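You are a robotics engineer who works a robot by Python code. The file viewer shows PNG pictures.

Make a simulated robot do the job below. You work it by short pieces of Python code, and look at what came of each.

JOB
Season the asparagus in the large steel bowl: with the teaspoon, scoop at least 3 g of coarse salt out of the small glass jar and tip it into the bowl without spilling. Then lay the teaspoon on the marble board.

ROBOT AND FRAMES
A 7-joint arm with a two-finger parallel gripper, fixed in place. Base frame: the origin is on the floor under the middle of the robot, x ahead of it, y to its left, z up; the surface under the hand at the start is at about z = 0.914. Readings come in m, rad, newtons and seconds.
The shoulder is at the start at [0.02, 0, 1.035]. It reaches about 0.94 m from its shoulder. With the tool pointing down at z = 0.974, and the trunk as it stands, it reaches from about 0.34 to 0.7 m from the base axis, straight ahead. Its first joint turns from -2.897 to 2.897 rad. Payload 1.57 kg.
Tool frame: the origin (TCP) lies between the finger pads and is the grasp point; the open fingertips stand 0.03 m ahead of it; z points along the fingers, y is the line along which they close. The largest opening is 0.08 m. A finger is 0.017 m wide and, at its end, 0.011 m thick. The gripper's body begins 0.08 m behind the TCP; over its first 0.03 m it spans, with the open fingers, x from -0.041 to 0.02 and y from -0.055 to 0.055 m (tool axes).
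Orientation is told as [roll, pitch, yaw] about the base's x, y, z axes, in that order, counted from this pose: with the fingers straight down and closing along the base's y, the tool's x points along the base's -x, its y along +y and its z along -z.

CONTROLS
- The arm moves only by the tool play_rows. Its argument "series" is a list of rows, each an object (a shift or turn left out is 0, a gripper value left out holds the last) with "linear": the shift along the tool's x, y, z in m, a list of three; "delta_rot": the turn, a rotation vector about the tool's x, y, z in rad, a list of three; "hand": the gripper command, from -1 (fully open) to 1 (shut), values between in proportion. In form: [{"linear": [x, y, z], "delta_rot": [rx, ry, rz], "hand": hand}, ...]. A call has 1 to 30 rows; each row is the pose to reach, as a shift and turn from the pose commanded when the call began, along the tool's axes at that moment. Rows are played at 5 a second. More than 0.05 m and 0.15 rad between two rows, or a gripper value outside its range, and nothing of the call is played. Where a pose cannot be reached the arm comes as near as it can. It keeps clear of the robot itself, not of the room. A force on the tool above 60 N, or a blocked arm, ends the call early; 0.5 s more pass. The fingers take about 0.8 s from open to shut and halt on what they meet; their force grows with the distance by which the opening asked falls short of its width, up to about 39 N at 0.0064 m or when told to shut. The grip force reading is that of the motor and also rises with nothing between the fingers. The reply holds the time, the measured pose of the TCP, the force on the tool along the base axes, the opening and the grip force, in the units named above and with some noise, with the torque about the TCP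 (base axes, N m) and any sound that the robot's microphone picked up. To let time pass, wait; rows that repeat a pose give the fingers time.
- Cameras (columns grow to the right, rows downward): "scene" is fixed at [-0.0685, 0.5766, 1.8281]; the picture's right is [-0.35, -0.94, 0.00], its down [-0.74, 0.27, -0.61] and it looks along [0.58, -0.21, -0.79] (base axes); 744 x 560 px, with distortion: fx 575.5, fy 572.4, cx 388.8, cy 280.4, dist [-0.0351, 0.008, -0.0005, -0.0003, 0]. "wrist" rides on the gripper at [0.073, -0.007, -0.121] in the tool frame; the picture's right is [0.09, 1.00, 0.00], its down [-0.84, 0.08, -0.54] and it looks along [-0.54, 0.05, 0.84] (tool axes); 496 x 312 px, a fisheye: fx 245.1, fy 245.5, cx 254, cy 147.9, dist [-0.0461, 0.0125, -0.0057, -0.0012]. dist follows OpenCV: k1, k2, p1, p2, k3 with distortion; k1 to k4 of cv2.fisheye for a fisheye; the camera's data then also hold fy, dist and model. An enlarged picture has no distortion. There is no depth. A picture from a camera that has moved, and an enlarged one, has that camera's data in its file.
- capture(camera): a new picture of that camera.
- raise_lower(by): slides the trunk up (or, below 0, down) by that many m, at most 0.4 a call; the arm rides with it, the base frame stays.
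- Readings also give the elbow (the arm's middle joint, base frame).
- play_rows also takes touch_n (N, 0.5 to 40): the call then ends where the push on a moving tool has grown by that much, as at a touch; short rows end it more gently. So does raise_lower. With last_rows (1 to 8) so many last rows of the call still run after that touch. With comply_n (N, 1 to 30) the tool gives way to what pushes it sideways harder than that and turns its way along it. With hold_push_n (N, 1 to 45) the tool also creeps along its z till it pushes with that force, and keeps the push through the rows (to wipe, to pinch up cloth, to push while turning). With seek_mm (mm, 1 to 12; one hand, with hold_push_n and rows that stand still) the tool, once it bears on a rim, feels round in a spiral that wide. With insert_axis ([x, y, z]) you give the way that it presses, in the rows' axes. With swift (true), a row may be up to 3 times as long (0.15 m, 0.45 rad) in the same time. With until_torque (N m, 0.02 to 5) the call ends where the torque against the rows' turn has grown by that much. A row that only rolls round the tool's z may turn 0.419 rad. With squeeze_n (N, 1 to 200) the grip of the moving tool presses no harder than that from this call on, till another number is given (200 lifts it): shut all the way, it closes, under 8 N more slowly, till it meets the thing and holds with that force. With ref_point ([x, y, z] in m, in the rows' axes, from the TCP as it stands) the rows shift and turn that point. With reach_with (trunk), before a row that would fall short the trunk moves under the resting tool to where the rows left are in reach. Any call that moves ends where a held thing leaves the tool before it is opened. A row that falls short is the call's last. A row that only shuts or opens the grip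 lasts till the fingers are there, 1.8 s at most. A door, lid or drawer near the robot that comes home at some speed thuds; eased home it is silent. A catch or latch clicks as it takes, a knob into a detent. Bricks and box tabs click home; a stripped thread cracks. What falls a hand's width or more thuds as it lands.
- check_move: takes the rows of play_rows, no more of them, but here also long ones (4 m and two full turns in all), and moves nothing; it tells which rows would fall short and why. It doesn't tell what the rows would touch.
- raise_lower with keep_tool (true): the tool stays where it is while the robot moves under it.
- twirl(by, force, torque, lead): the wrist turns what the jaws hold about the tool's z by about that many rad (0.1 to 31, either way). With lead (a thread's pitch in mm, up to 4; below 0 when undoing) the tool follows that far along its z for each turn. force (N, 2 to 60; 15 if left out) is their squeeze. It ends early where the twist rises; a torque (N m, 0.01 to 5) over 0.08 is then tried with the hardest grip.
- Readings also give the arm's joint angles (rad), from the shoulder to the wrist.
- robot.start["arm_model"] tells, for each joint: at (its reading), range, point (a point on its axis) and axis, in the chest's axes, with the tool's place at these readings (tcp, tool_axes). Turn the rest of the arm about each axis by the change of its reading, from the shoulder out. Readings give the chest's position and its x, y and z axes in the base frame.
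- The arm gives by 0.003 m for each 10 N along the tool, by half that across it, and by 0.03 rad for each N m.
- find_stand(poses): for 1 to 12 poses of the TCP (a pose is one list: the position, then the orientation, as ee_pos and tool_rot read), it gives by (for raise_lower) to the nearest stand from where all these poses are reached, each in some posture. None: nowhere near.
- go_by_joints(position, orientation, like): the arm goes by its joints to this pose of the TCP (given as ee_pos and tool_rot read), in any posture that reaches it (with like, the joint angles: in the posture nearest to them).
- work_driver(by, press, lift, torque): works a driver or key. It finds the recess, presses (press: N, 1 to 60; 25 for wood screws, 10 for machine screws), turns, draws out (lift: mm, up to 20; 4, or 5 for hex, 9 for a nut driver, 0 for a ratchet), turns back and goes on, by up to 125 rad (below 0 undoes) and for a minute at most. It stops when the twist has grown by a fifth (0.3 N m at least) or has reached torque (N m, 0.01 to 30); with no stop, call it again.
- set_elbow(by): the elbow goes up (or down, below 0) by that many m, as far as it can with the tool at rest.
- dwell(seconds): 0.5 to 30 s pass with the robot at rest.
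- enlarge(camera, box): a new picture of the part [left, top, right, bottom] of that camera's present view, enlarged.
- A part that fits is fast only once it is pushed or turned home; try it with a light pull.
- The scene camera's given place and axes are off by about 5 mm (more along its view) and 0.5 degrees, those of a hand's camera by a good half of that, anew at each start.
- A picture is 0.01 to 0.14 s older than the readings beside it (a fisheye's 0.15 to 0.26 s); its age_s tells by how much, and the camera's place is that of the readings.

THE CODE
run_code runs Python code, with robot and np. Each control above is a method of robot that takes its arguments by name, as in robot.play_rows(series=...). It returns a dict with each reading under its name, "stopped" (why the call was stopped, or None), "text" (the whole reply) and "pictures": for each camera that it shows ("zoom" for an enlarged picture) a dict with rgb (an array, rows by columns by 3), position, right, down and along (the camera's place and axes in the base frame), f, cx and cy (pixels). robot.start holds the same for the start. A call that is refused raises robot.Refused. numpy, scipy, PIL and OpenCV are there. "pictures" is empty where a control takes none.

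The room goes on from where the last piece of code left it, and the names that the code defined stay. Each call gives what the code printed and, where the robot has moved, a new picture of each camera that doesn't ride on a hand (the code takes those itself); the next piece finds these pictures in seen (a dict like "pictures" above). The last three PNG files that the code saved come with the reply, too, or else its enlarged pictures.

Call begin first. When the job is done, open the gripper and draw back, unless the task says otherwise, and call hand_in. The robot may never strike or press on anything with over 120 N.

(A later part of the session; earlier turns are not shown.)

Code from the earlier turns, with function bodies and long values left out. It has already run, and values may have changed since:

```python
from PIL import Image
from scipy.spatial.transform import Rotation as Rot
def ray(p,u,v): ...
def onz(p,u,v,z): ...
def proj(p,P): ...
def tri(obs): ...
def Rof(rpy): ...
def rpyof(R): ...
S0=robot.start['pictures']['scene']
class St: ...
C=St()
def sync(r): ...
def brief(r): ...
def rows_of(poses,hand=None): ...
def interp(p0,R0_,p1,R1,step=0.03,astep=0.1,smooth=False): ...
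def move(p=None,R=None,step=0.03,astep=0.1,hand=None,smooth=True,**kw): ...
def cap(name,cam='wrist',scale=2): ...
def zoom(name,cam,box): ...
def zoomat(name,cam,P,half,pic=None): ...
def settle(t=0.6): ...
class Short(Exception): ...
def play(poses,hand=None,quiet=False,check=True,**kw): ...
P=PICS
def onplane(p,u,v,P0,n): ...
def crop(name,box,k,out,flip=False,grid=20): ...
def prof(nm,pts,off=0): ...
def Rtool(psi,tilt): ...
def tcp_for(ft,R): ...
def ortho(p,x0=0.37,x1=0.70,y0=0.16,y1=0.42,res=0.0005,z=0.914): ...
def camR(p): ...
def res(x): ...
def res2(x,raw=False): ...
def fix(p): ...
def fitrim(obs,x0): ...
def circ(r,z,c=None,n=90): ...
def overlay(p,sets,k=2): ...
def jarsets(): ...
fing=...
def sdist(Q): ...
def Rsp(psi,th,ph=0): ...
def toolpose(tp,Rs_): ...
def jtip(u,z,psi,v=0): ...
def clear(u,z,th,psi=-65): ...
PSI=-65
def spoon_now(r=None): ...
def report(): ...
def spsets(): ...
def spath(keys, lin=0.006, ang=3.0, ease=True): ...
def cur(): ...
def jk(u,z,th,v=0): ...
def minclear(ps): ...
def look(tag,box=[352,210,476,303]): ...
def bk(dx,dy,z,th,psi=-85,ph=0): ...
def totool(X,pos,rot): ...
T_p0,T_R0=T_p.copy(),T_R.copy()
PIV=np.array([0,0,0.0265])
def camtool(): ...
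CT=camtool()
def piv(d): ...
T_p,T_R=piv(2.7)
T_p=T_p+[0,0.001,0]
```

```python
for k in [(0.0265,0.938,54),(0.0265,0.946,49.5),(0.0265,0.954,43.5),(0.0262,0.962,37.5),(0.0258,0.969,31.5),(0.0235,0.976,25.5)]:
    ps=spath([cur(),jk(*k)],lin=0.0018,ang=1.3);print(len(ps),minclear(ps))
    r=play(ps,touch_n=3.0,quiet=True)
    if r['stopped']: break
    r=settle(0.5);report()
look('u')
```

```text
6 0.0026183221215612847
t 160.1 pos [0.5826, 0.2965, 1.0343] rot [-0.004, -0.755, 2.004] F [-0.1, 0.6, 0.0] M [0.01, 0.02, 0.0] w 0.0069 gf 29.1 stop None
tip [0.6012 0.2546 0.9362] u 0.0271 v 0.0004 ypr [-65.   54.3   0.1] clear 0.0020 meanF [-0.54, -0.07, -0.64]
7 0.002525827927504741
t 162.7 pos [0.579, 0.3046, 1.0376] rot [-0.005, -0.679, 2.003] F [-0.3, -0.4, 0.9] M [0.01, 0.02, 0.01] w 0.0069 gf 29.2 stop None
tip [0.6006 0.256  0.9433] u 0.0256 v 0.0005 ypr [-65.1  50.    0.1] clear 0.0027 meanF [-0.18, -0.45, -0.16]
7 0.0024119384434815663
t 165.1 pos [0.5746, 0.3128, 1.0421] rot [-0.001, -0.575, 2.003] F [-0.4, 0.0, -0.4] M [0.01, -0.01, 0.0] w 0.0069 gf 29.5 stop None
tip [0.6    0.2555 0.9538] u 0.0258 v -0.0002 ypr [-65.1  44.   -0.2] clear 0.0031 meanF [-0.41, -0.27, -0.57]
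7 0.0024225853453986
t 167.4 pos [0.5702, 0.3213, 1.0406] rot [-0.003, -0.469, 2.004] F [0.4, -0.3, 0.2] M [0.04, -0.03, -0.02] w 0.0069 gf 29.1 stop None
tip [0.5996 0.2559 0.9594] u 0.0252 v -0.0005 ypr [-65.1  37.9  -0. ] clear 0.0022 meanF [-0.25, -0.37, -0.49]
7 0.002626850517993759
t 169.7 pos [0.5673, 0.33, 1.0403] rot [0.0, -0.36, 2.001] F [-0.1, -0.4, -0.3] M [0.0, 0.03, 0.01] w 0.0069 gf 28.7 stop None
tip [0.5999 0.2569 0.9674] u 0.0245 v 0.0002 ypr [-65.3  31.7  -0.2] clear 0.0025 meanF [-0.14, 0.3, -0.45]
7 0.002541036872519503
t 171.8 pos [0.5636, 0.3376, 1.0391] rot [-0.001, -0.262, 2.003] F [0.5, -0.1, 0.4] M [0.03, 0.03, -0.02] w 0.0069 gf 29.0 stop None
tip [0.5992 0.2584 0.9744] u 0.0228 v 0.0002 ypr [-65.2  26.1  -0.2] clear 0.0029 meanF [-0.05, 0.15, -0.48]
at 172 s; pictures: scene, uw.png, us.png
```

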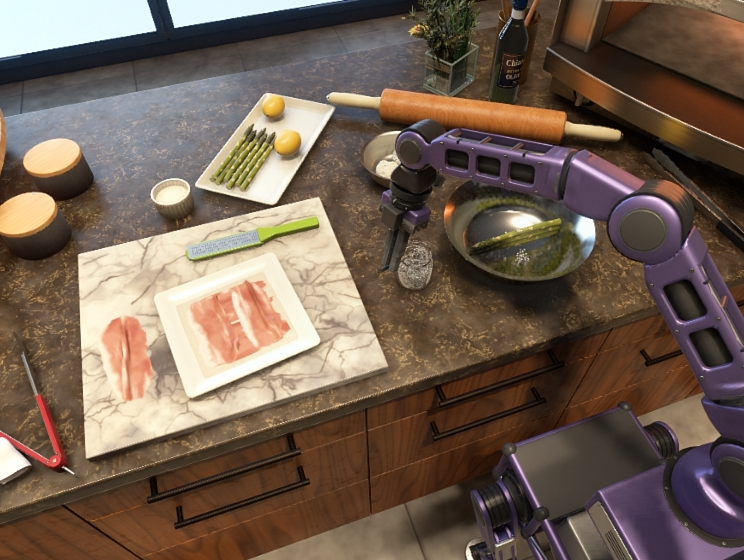

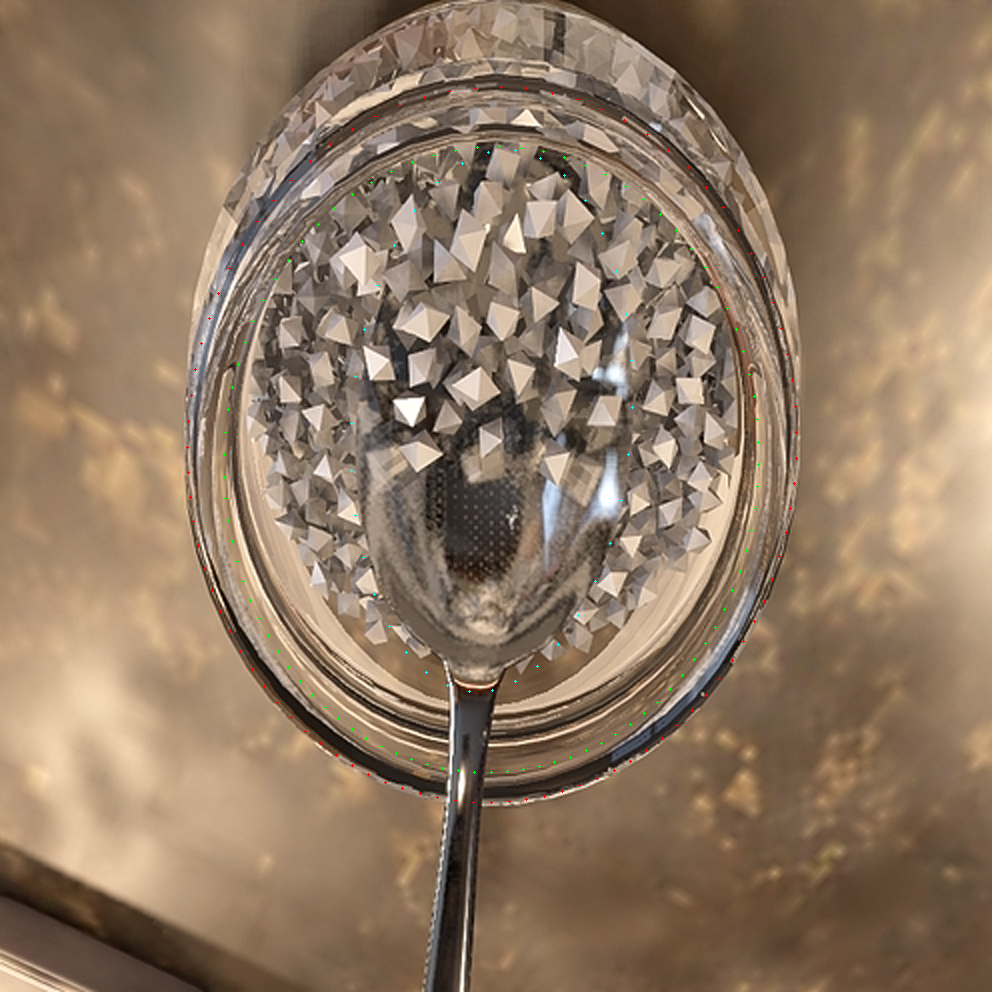

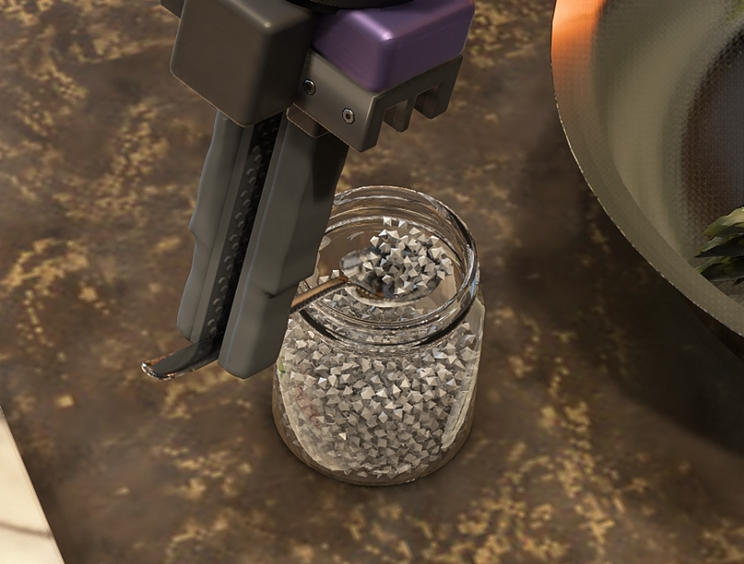

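```python
for k in [(0.0218,0.983,20),(0.0212,0.990,13),(0.0212,0.997,5),(0.0205,1.004,-3),(0.018,1.014,-14)]:
    ps=spath([cur(),jk(*k)],lin=0.002,ang=1.5);print(len(ps),minclear(ps))
    r=play(ps,touch_n=3.0,quiet=True)
    if r['stopped']: break
    r=settle(0.5);report()
    if k[2]==-3: zoom('v0','scene',[352,210,476,303])
w=zoom('vw','wrist',[180,0,340,20]);Image.fromarray(overlay(w,[])).save('vw.png')
```

```text
6 0.0020357436522450497
t 174.0 pos [0.5607, 0.3448, 1.0388] rot [-0.003, -0.159, 2.004] F [0.8, 0.6, -1.1] M [0.01, 0.0, 0.0] w 0.0069 gf 29.1 stop None
tip [0.599  0.2601 0.9833] u 0.0213 v 0.0008 ypr [-65.1  20.2  -0.1] clear 0.0031 meanF [0.24, 0.09, -0.18]
7 0.002620257540629514
t 176.3 pos [0.557, 0.3517, 1.0333] rot [-0.004, -0.04, 2.004] F [0.3, -0.3, -1.0] M [-0.01, 0.01, 0.0] w 0.0069 gf 29.0 stop None
tip [0.5978 0.2616 0.9893] u 0.0194 v 0.0004 ypr [-65.1  13.4  -0. ] clear 0.0032 meanF [0.04, 0.15, -0.31]
8 0.0031129397156250058
t 178.7 pos [0.5563, 0.3553, 1.0255] rot [-0.004, 0.099, 2.001] F [0.1, -0.3, -0.2] M [0.0, 0.05, 0.0] w 0.0069 gf 28.8 stop None
tip [0.599  0.2604 0.9956] u 0.0210 v 0.0009 ypr [-65.3   5.4  -0. ] clear 0.0033 meanF [0.14, -0.43, -0.19]
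8 0.0038179197312864267
t 181.1 pos [0.5551, 0.3581, 1.0154] rot [-0.004, 0.24, 2.006] F [-0.9, 0.2, -0.8] M [0.02, 0.0, 0.02] w 0.0069 gf 28.9 stop None
tip [0.5996 0.2605 1.0004] u 0.0211 v 0.0016 ypr [-65.   -2.7  -0.1] clear 0.0023 meanF [-0.34, 0.21, -0.32]
11 0.005388050361618012
t 184.1 pos [0.5521, 0.3618, 1.0077] rot [-0.006, 0.429, 2.005] F [-0.6, 0.1, 0.0] M [0.03, -0.02, -0.02] w 0.0069 gf 28.7 stop None
tip [0.597  0.2634 1.0131] u 0.0174 v 0.0004 ypr [-65.  -13.5   0. ] clear 0.0058 meanF [-0.11, -0.33, -0.24]
at 184 s; pictures: scene, v0.png, vw.png
```

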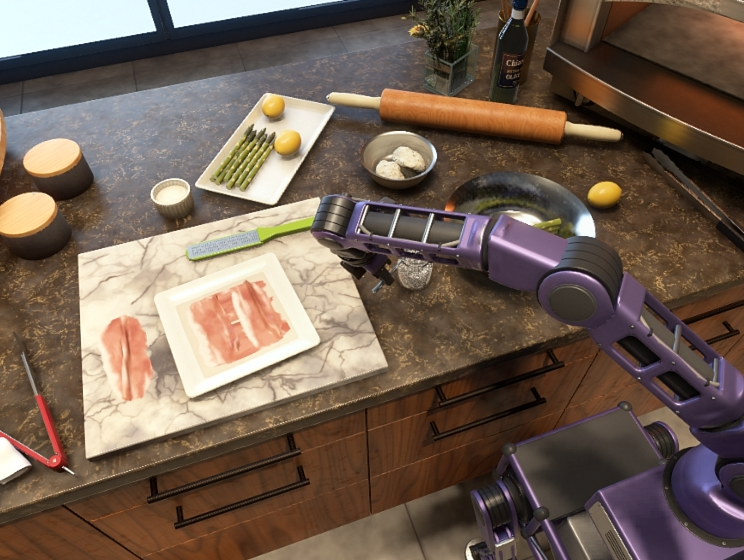

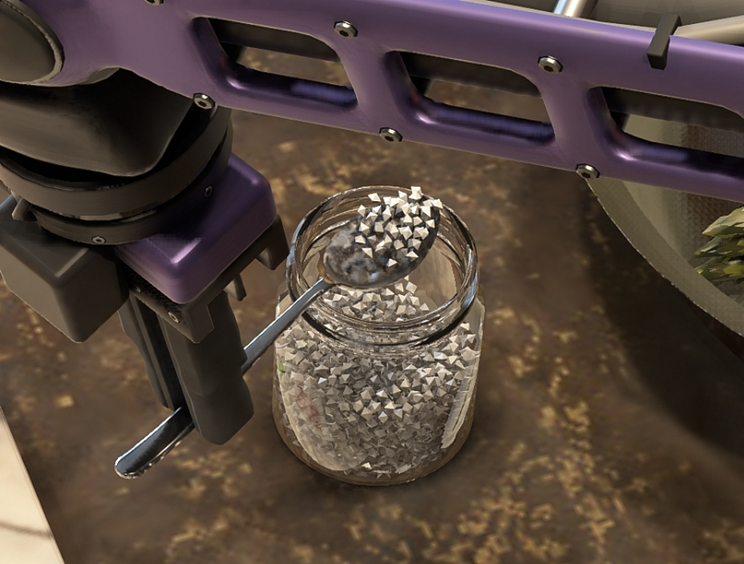

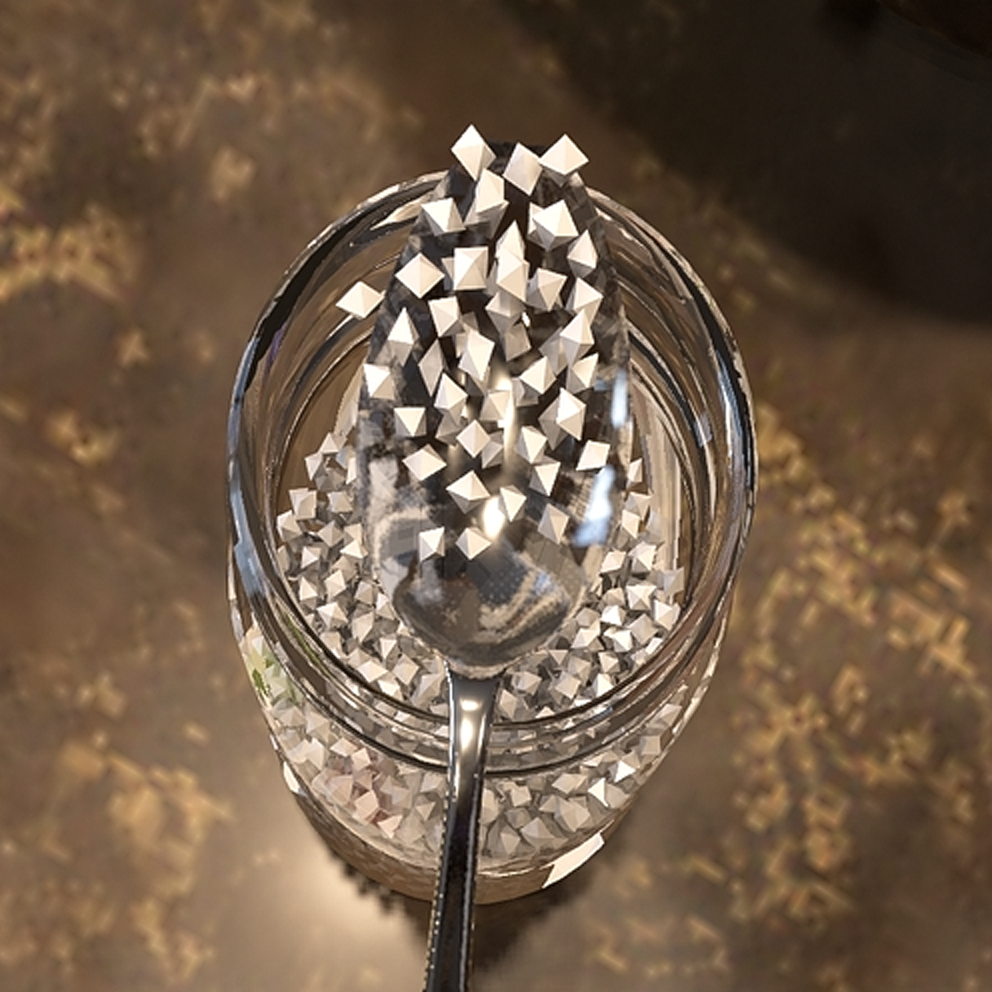

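```python
ps=spath([cur(),jk(0.017,1.010,-6,-0.002)],lin=0.002,ang=1.5);print(minclear(ps));play(ps,quiet=True)
seq=[]
for i in range(6):
    for dv in(0.003,-0.005): seq.append(toolpose(jtip(0.017,1.010,PSI,dv),Rsp(PSI,-6)))
seq+= [toolpose(jtip(0.017,1.010,PSI,-0.002),Rsp(PSI,-6))]*2
print(minclear(seq));r=play(seq,quiet=True)
r=settle(2.0);report()
w=zoom('vw','wrist',[180,0,340,20]);Image.fromarray(overlay(w,[])).save('vw.png')
```

```text
0.006561732095862497
0.006149372034281957
t 190.9 pos [0.5498, 0.3612, 1.0179] rot [-0.002, 0.291, 2.008] F [0.2, -0.3, -0.2] M [0.01, 0.01, 0.03] w 0.0069 gf 29.0 stop None
tip [0.5947 0.2631 1.0084] u 0.0167 v -0.0018 ypr [-64.9  -5.6  -0.2] clear 0.0054 meanF [0.0, 0.18, -0.39]
at 191 s; pictures: scene, vw.png
```

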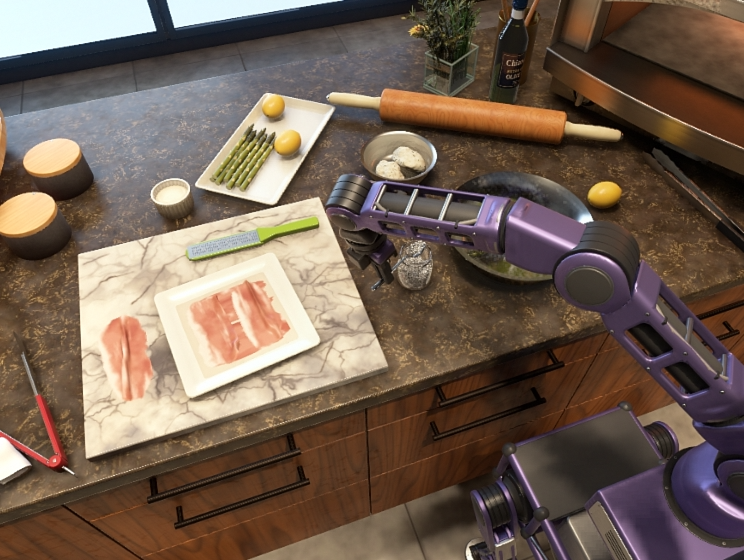

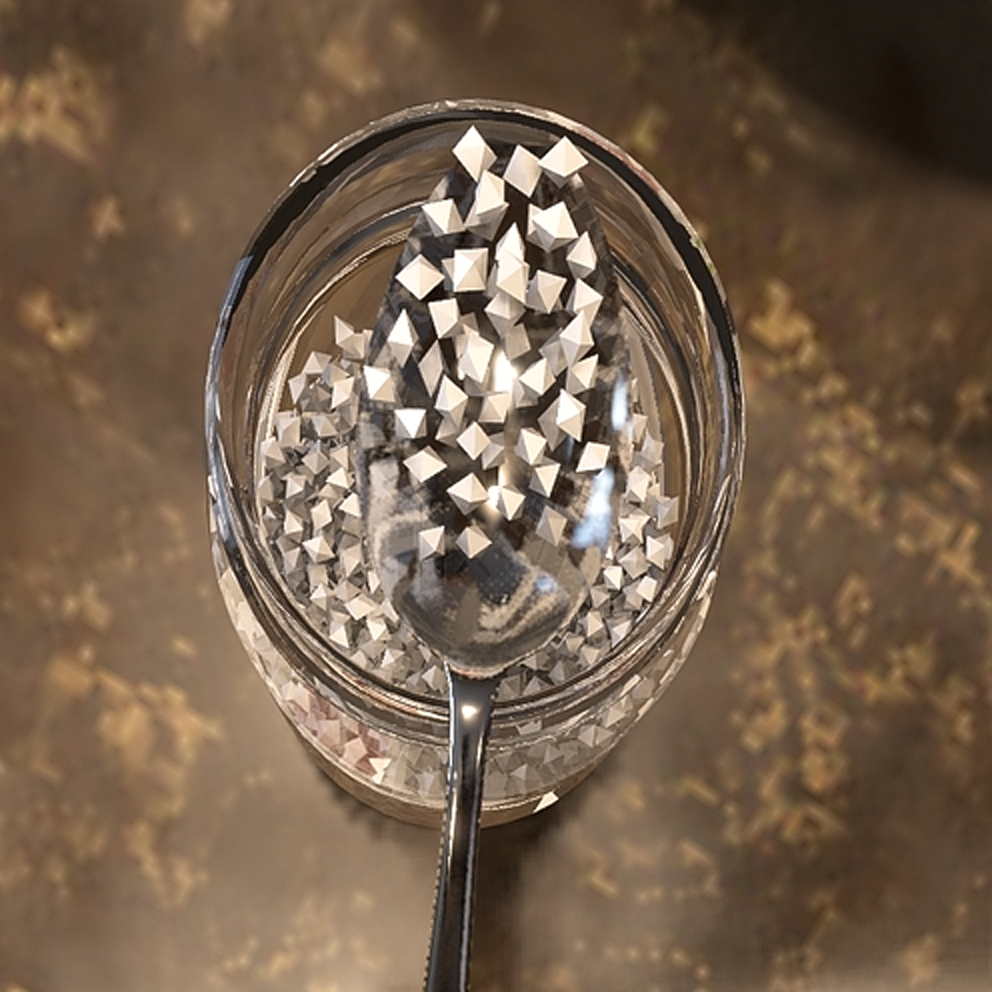

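```python
def deliver(dy,tag):
    full=[toolpose(k[0],Rsp(*k[1:])) for k in [jk(0.018,1.05,-8),bk(0,dy,1.05,-8),bk(0,dy,1.015,3),bk(0,dy,0.988,18),bk(0,dy,0.987,50),bk(0,dy,0.991,80),bk(0,dy,1.035,66)]]
    t=robot.check_move(series=rows_of(full))['text'];print(t);assert 'every row' in t
    ps=spath([cur(),jk(0.018,1.05,-8)],lin=0.005,ang=1.5);print(minclear(ps));play(ps,quiet=True)
    ps=spath([cur(),bk(0,dy,1.05,-8)],lin=0.0118,ang=1.5);print(len(ps),minclear(ps));play(ps,quiet=True)
    settle(0.5);zoom(tag+'1','wrist',[180,0,340,20])
    ps=spath([cur(),bk(0,dy,1.015,3),bk(0,dy,0.989,18)],lin=0.006,ang=2.5);r=play(ps,quiet=True,touch_n=3);assert not r['stopped']
    ps=spath([cur(),bk(0,dy,0.987,30),bk(0,dy,0.987,55)],lin=0.006,ang=2.5);r=play(ps,quiet=True,touch_n=3);assert not r['stopped']
    ps=spath([cur(),bk(0,dy+0.003,0.989,66),bk(0,dy+0.006,0.991,80)],lin=0.006,ang=2.5);r=play(ps,quiet=True,touch_n=3);assert not r['stopped']
    r=settle(1.0);report();print(r['joint angles'],r['elbow'])
    zoom(tag+'2','wrist',[180,0,340,20]);zoom(tag+'3','scene',[430,160,610,295])
deliver(-0.025,'x')
```

```text
every row is in reach
0.007193092705998217
28 0.024464909789771228
t 199.9 pos [0.5815, 0.1376, 1.0521] rot [-0.002, 0.33, 1.662] F [0.0, 0.1, 0.2] M [0.03, 0.05, 0.01] w 0.0069 gf 29.0 stop None
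t 212.6 pos [0.5922, 0.0351, 1.0988] rot [0.001, -1.203, 1.652] F [-1.3, -0.3, -0.4] M [0.02, 0.0, -0.02] w 0.0069 gf 29.0 stop None
tip [0.5912 0.0362 0.9905] u 0.2208 v -0.1009 ypr [-85.1  80.   -0.1] clear 0.1995 meanF [0.02, -0.16, -0.19]
[0.656, 0.916, 0.677, 1.229, 0.648, 1.477, -1.951] [0.274, -0.1671, 1.2837]
at 213 s; pictures: scene, x1.png, x2.png, x3.png
```

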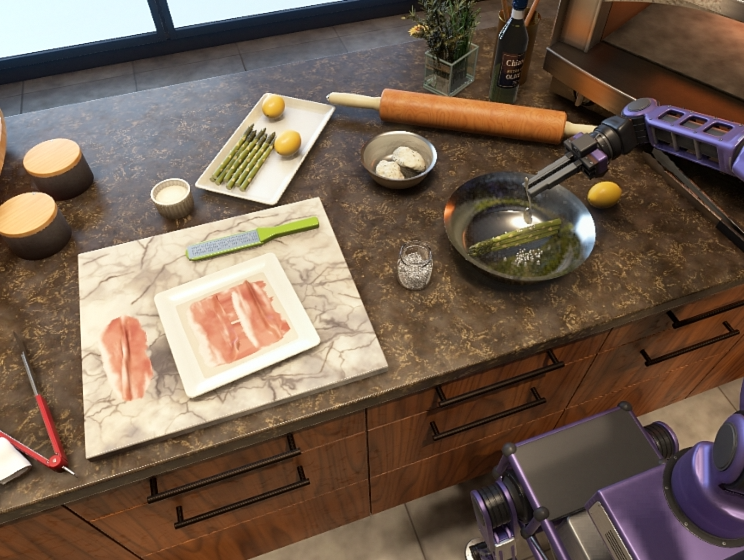

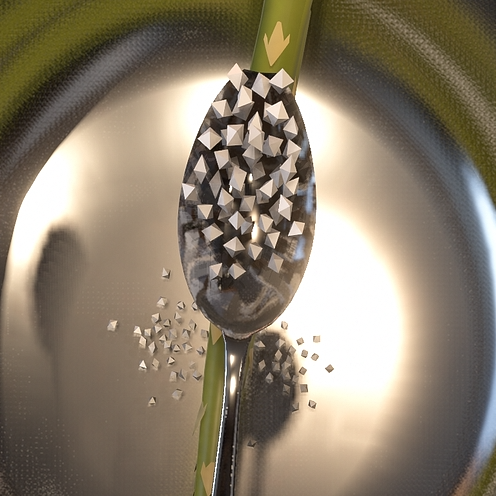

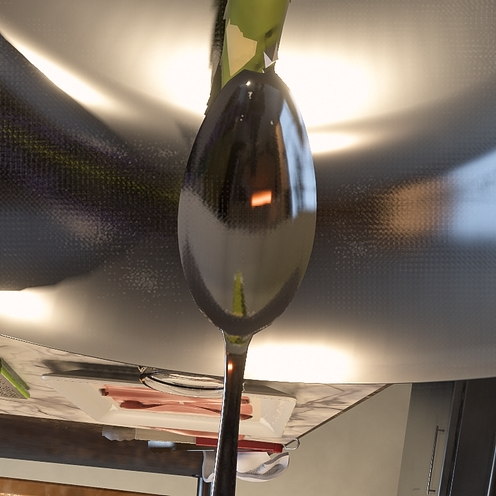

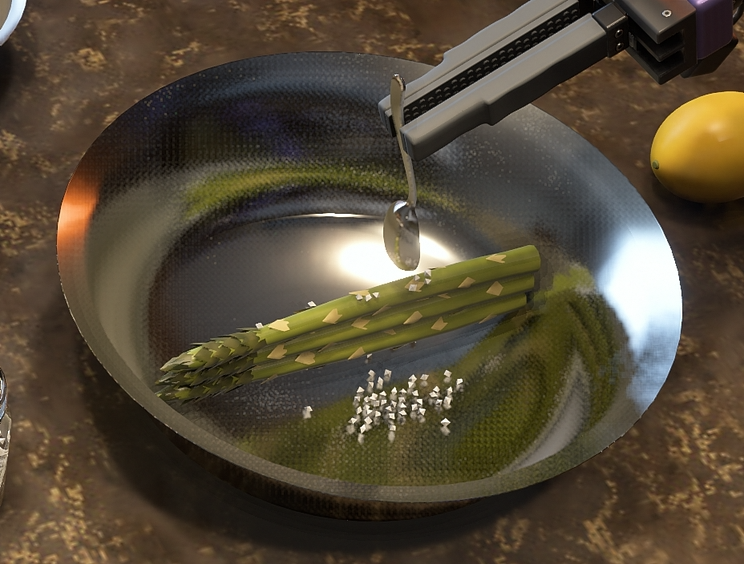

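```python
T_p,T_R=piv(1.6);T_p=T_p+[0,0.001,0];FS=(fing-T_p)@T_R
ps=spath([cur(),bk(0,-0.01,1.035,66)],lin=0.012,ang=4);play(ps,quiet=True)
ps=spath([cur(),jk(0.003,1.035,67)],lin=0.02,ang=4);print(len(ps),minclear(ps));play(ps,quiet=True)
ps=spath([cur(),jk(0.001,0.975,67)],lin=0.008);print(len(ps),minclear(ps));r=play(ps,touch_n=3)
assert not r['stopped']
r=settle(0.5);report();look('y0')
for k in [(0.002,0.958,67),(0.007,0.945,66),(0.014,0.937,62.5),(0.020,0.9345,59),(0.025,0.935,56)]:
    ps=spath([cur(),jk(*k)],lin=0.0018,ang=0.8);print(len(ps),minclear(ps))
    r=play(ps,touch_n=3.0,quiet=True)
    if r['stopped']: break
    r=settle(0.8);report()
look('y')
```

```text
17 0.03877147102919948
11 0.007436540220805879
t 220.9 pos [0.5802, 0.3004, 1.0793] rot [0.002, -0.999, 2.0] F [-0.1, 0.2, -0.5] M [-0.01, 0.0, 0.02] w 0.0069 gf 29.6 stop None
  err [-0.0007  0.0012 -0.0011] [ 0.0023  0.0034 -0.0005]
t 221.5 pos [0.5802, 0.3006, 1.0791] rot [0.002, -0.999, 2.0] F [0.3, 1.1, 0.3] M [0.02, 0.02, 0.01] w 0.0069 gf 29.3 stop None
tip [0.5887 0.2797 0.9737] u -0.0009 v -0.0003 ypr [-65.3  67.2  -0.3] clear 0.0054 meanF [0.01, -0.02, -0.47]
14 0.006368309192734587
t 225.4 pos [0.5816, 0.3002, 1.0639] rot [0.002, -0.999, 2.0] F [-1.2, 0.2, -0.1] M [0.01, -0.02, 0.01] w 0.0069 gf 29.2 stop None
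tip [0.5901 0.2793 0.9585] u 0.0001 v 0.0008 ypr [-65.3  67.2  -0.3] clear 0.0050 meanF [-0.12, -0.21, -0.21]
11 0.007040374480880799
t 228.7 pos [0.5831, 0.2965, 1.0498] rot [0.005, -0.985, 2.0] F [1.0, -0.3, 0.3] M [0.02, -0.01, -0.01] w 0.0069 gf 29.5 stop None
tip [0.5921 0.2742 0.9447] u 0.0055 v 0.0005 ypr [-65.4  66.4  -0.6] clear 0.0078 meanF [0.02, 0.05, 0.23]
9 0.005731294488621886
t 231.9 pos [0.5836, 0.2944, 1.0386] rot [0.007, -0.923, 2.0] F [0.2, 0.9, 0.6] M [0.01, -0.02, -0.04] w 0.0069 gf 28.8 stop None
tip [0.5952 0.2662 0.9352] u 0.0141 v -0.0001 ypr [-65.4  62.8  -0.7] clear 0.0050 meanF [-0.16, -0.07, 0.61]
7 0.004060727639273635
t 234.5 pos [0.5831, 0.2965, 1.0338] rot [-0.005, -0.867, 2.007] F [-0.2, -0.3, 1.0] M [0.01, 0.01, -0.03] w 0.0069 gf 28.9 stop None
tip [0.5977 0.2634 0.9322] u 0.0177 v 0.0010 ypr [-64.8  59.6   0.2] clear 0.0016 meanF [-0.3, 0.28, 0.56]
6 0.0039031950845341
t 236.8 pos [0.5845, 0.2961, 1.0324] rot [0.002, -0.808, 2.002] F [0.6, 0.1, -0.2] M [-0.03, 0.02, 0.04] w 0.0069 gf 29.0 stop None
tip [0.6012 0.2574 0.9332] u 0.0246 v 0.0017 ypr [-65.2  56.3  -0.3] clear 0.0024 meanF [-0.5, 0.15, 0.12]
at 238 s; pictures: scene, y0s.png, yw.png, ys.png
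```

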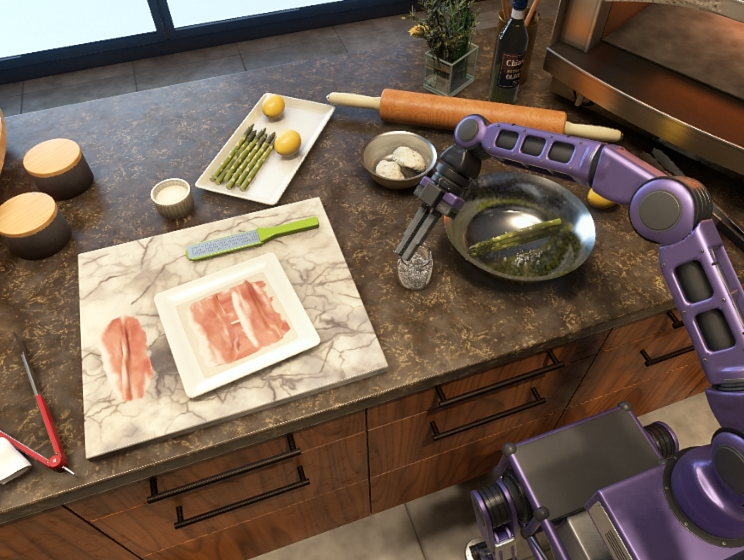

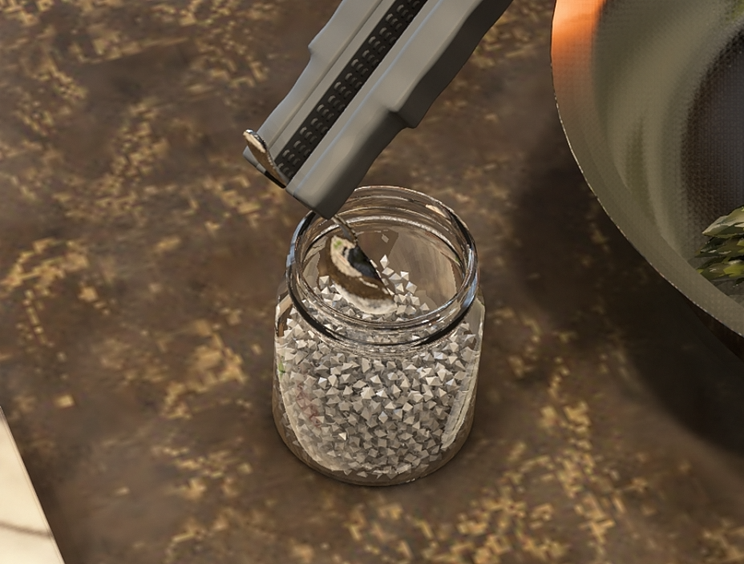

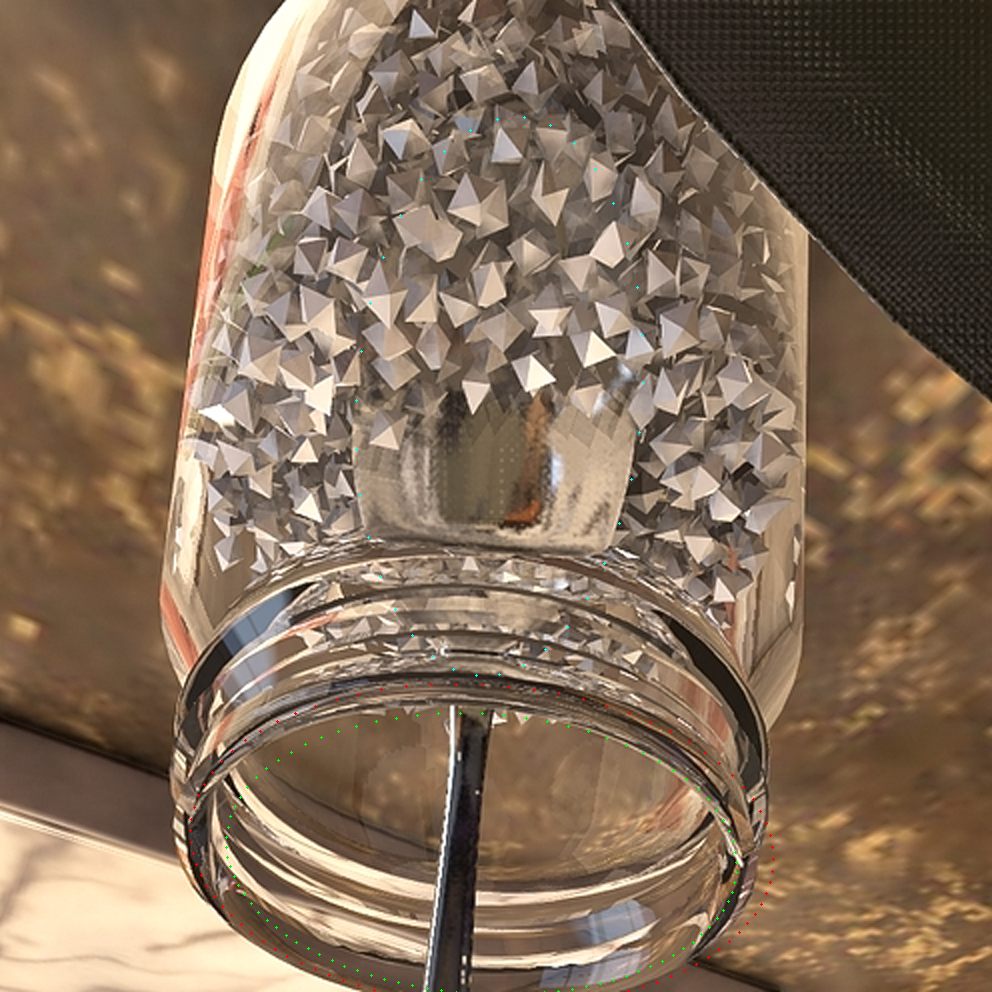

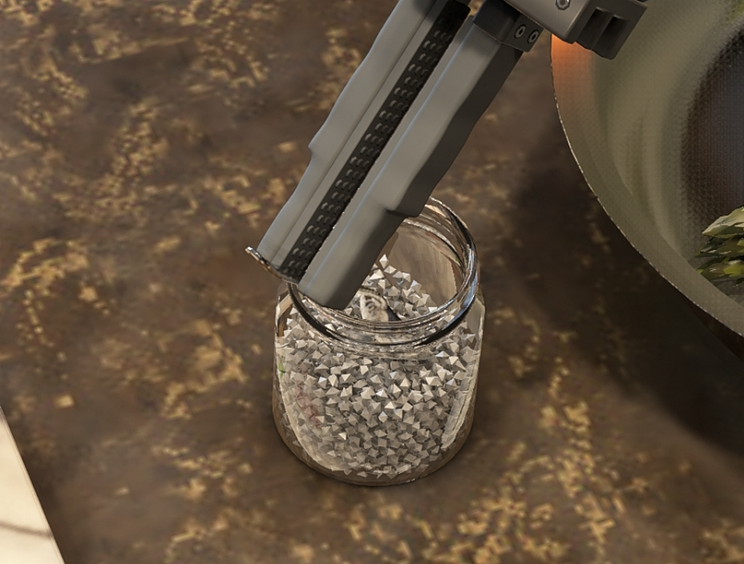

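```python
for k in [(0.0262,0.940,53),(0.0265,0.946,49.5),(0.0265,0.954,43.5),(0.0262,0.962,37.5),(0.0258,0.969,31.5),(0.0235,0.976,25.5),(0.0218,0.983,20),(0.0212,0.990,13),(0.0212,0.997,5),(0.0205,1.004,-3),(0.017,1.010,-7)]:
    ps=spath([cur(),jk(*k)],lin=0.0018,ang=1.3)
    r=play(ps,touch_n=3.0,quiet=True)
    if r['stopped']: break
    r=robot.dwell(seconds=0.5);C.last=r;report()
w=zoom('vw','wrist',[180,0,340,20]);Image.fromarray(overlay(w,[])).save('vw.png')
zoom('v0','scene',[352,210,476,303]);
```

```text
tip [0.6001 0.2563 0.9376] u 0.0251 v 0.0002 ypr [-64.7  53.3   0.3] clear 0.0024 meanF [0.08, 0.11, -0.56]
tip [0.6009 0.2552 0.944 ] u 0.0265 v 0.0004 ypr [-64.9  50.   -0. ] clear 0.0026 meanF [0.22, 0.18, 0.18]
tip [0.5992 0.256  0.9518] u 0.0251 v -0.0008 ypr [-65.2  43.9  -0. ] clear 0.0021 meanF [-0.29, -0.29, -0.37]
tip [0.6002 0.2573 0.96  ] u 0.0243 v 0.0007 ypr [-65.  38.  -0.] clear 0.0023 meanF [0.02, -0.42, 0.13]
tip [0.6003 0.2555 0.967 ] u 0.0260 v 0.0000 ypr [-65.1  31.8   0.1] clear 0.0028 meanF [-0.38, 0.33, -0.63]
tip [0.5997 0.2573 0.9749] u 0.0241 v 0.0002 ypr [-65.1  25.7  -0.1] clear 0.0024 meanF [-0.05, -0.04, -0.6]
tip [0.5997 0.2597 0.9817] u 0.0219 v 0.0013 ypr [-65.   20.1  -0.1] clear 0.0025 meanF [-0.27, -0.01, -0.32]
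tip [0.5984 0.2617 0.9883] u 0.0196 v 0.0009 ypr [-64.9  13.2  -0.2] clear 0.0025 meanF [-0.19, 0.62, -0.23]
tip [0.5971 0.2605 0.9944] u 0.0201 v -0.0007 ypr [-65.    5.2  -0. ] clear 0.0023 meanF [0.08, 0.19, -0.36]
tip [0.5988 0.2614 1.0023] u 0.0199 v 0.0012 ypr [-64.9  -2.6  -0.1] clear 0.0040 meanF [-0.21, 0.25, -0.43]
tip [0.5972 0.264  1.0088] u 0.0169 v 0.0009 ypr [-65.   -6.8  -0.1] clear 0.0055 meanF [0.39, -0.05, -0.25]
at 267 s; pictures: scene, vw.png, v0.png
```

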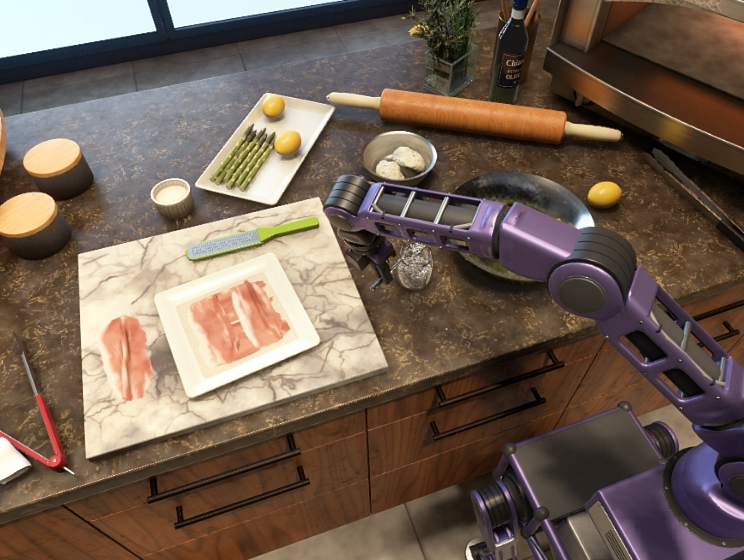

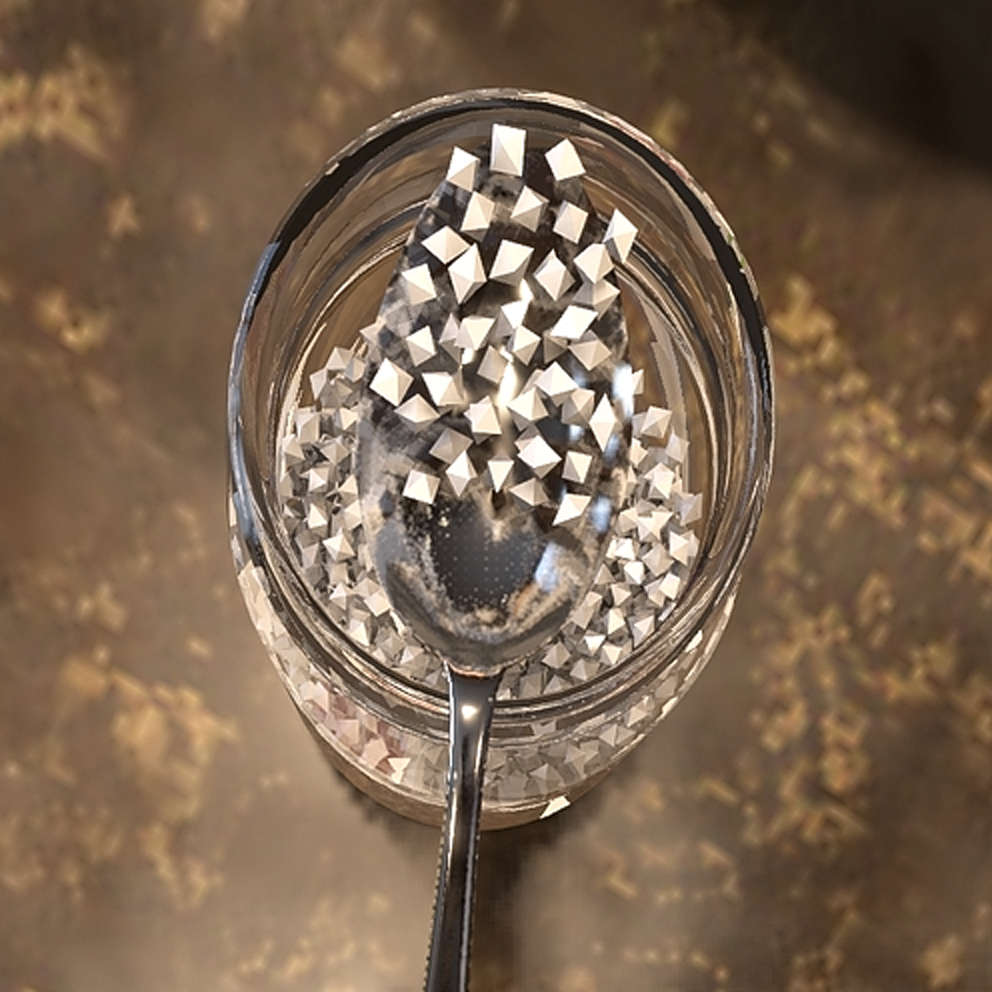

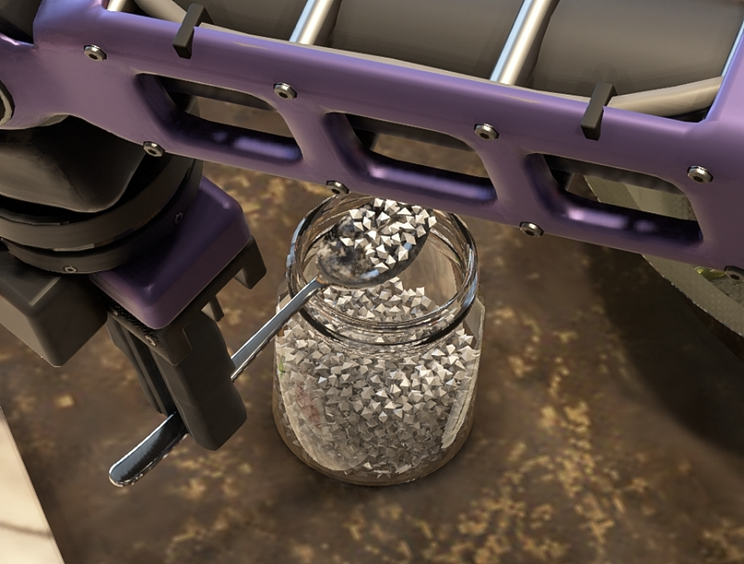

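```python
seq=[]
for i in range(7):
    for dv in(0.005,-0.003): seq.append(toolpose(jtip(0.017,1.010,PSI,dv),Rsp(PSI,-7)))
seq+= [toolpose(jtip(0.017,1.010,PSI,0.001),Rsp(PSI,-7))]*2
print(minclear(seq));r=play(seq,quiet=True)
r=settle(2.0);report()
w=zoom('vw','wrist',[180,0,340,20]);Image.fromarray(overlay(w,[])).save('vw.png')
```

```text
0.005740093514952841
t 272.2 pos [0.5534, 0.3637, 1.0146] rot [-0.003, 0.293, 2.006] F [0.4, 0.0, -0.9] M [0.03, 0.0, -0.02] w 0.0069 gf 29.0 stop None
tip [0.598  0.2658 1.0072] u 0.0156 v 0.0023 ypr [-65.   -6.8  -0.1] clear 0.0035 meanF [0.09, 0.04, -0.24]
at 272 s; pictures: scene, vw.png
```

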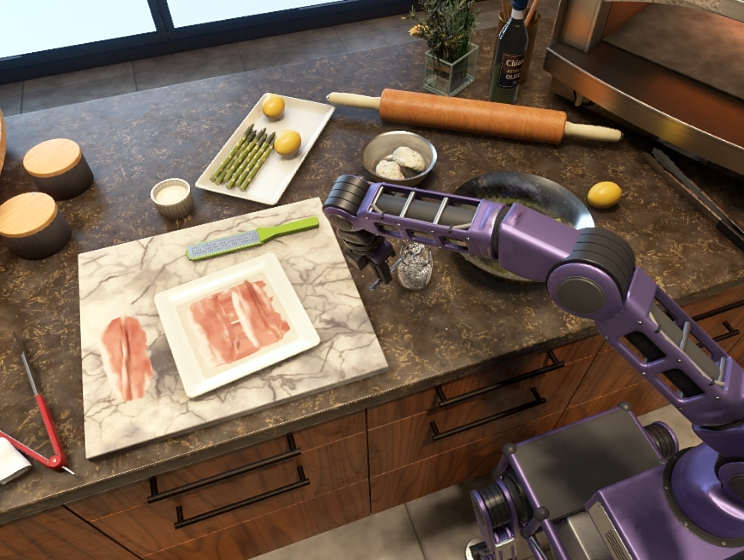

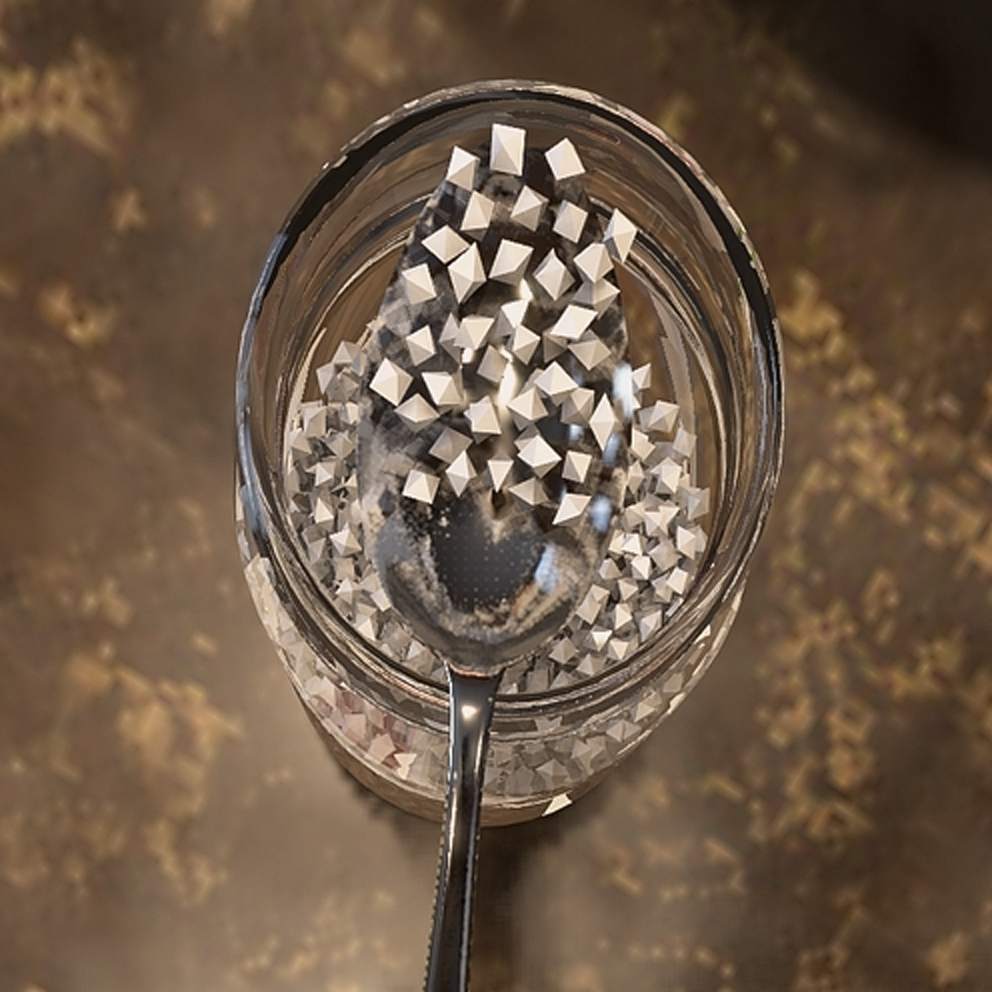

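```python
deliver(0.02,'x')
```

```text
every row is in reach
0.006850372243637994
23 0.024464909789771228
t 280.3 pos [0.5831, 0.1819, 1.0517] rot [-0.001, 0.307, 1.66] F [1.2, -0.3, -0.2] M [-0.02, 0.01, -0.01] w 0.0069 gf 29.6 stop None
t 293.0 pos [0.5935, 0.0803, 1.0967] rot [0.003, -1.223, 1.652] F [0.2, 1.0, 0.0] M [0.0, -0.02, 0.0] w 0.0069 gf 28.7 stop None
tip [0.5924 0.0817 0.9889] u 0.1801 v -0.0806 ypr [-85.2  80.   -0.3] clear 0.1541 meanF [0.27, -0.1, -0.35]
[0.55, 0.864, 0.574, 1.29, 0.773, 1.436, -2.0] [0.2784, -0.1376, 1.2967]
at 293 s; pictures: scene, x1.png, x2.png, x3.png
```

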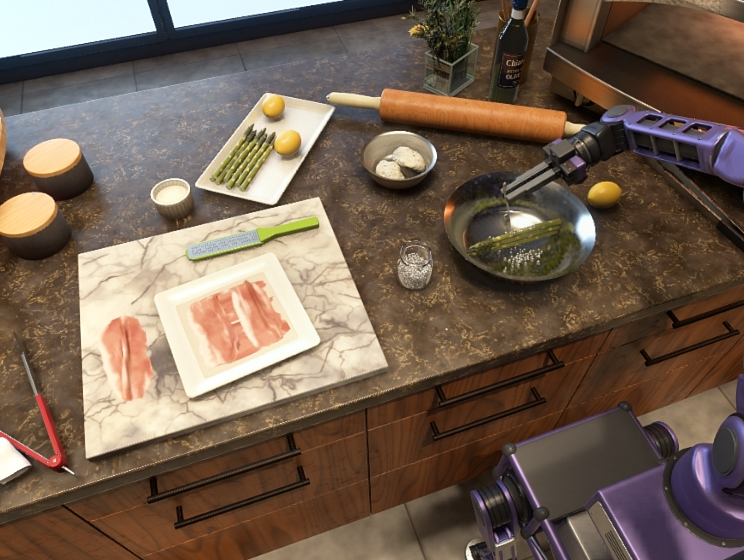

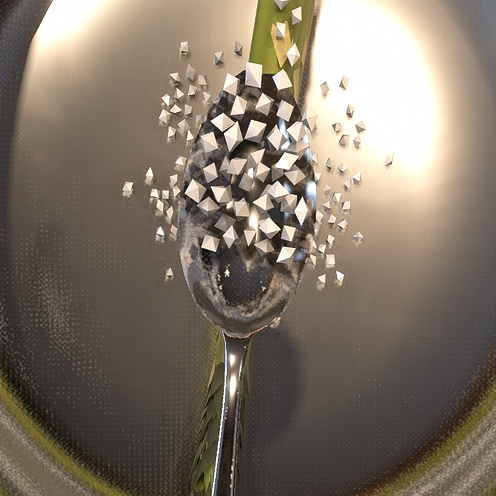

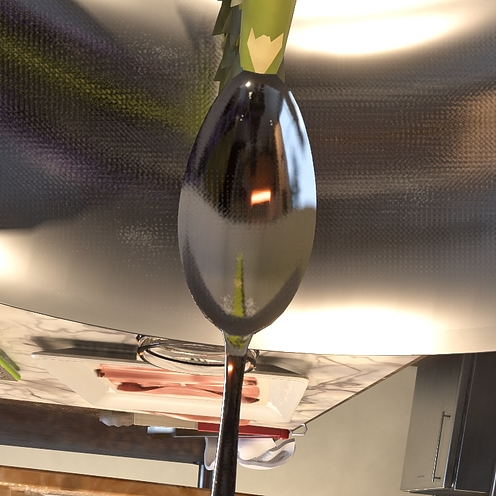

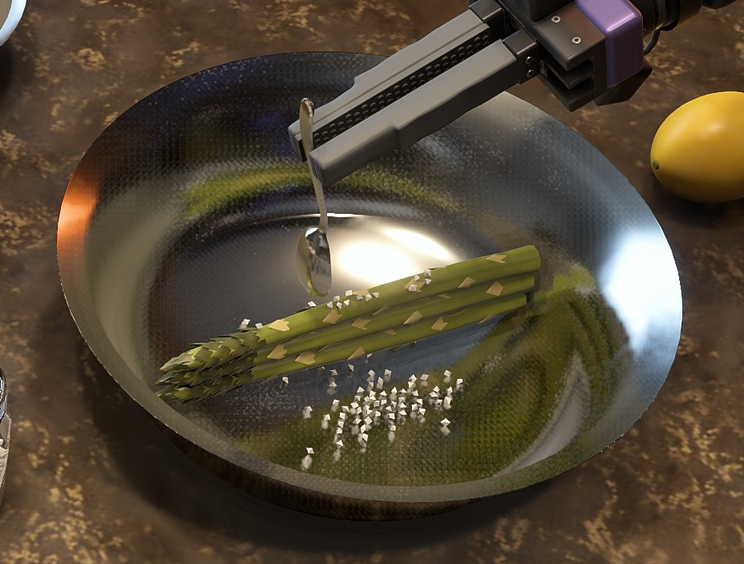

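```python
ps=spath([cur(),bk(0,0.02,1.04,66),bk(-0.01,0.0,1.06,30),bk(-0.045,-0.02,1.07,0)],lin=0.015,ang=5);play(ps,quiet=True)
settle(0.5)
zoomat('cnt','wrist',[0.59,0.055,0.925],55)
Image.fromarray(overlay(P['cnt'],[])).save('cnt.png')
for u,v in [(272,253),(320,342),(190,398),(154,296)]: print('plate',onz(S0,u,v,0.95))
for u,v in [(319,222),(188,254)]: print('grater',onz(S0,u,v,0.94))
print('board corner',tri([(fix(P['a1']),336,7),(S0,388,366),(fix(P['d0']),344,113)]))
zoom('bd','scene',[250,200,450,400]);
```

```text
t 298.6 pos [0.5392, 0.1406, 1.0887] rot [0.002, 0.168, 1.654] F [-1.0, -0.1, 0.7] M [-0.05, -0.02, 0.03] w 0.0069 gf 29.5 stop None
plate [0.7204 0.5368 0.95  ]
plate [0.4842 0.5042 0.95  ]
plate [0.4526 0.7397 0.95  ]
plate [0.6921 0.7731 0.95  ]
grater [0.7805 0.4225 0.94  ]
grater [0.7862 0.6981 0.94  ]
board corner (array([0.4075, 0.4016, 0.93  ]), [0.0006518470229928383, 0.0016949867382859071, 0.0016367410276170815])
at 299 s; pictures: scene, cnt.png, bd.png
```

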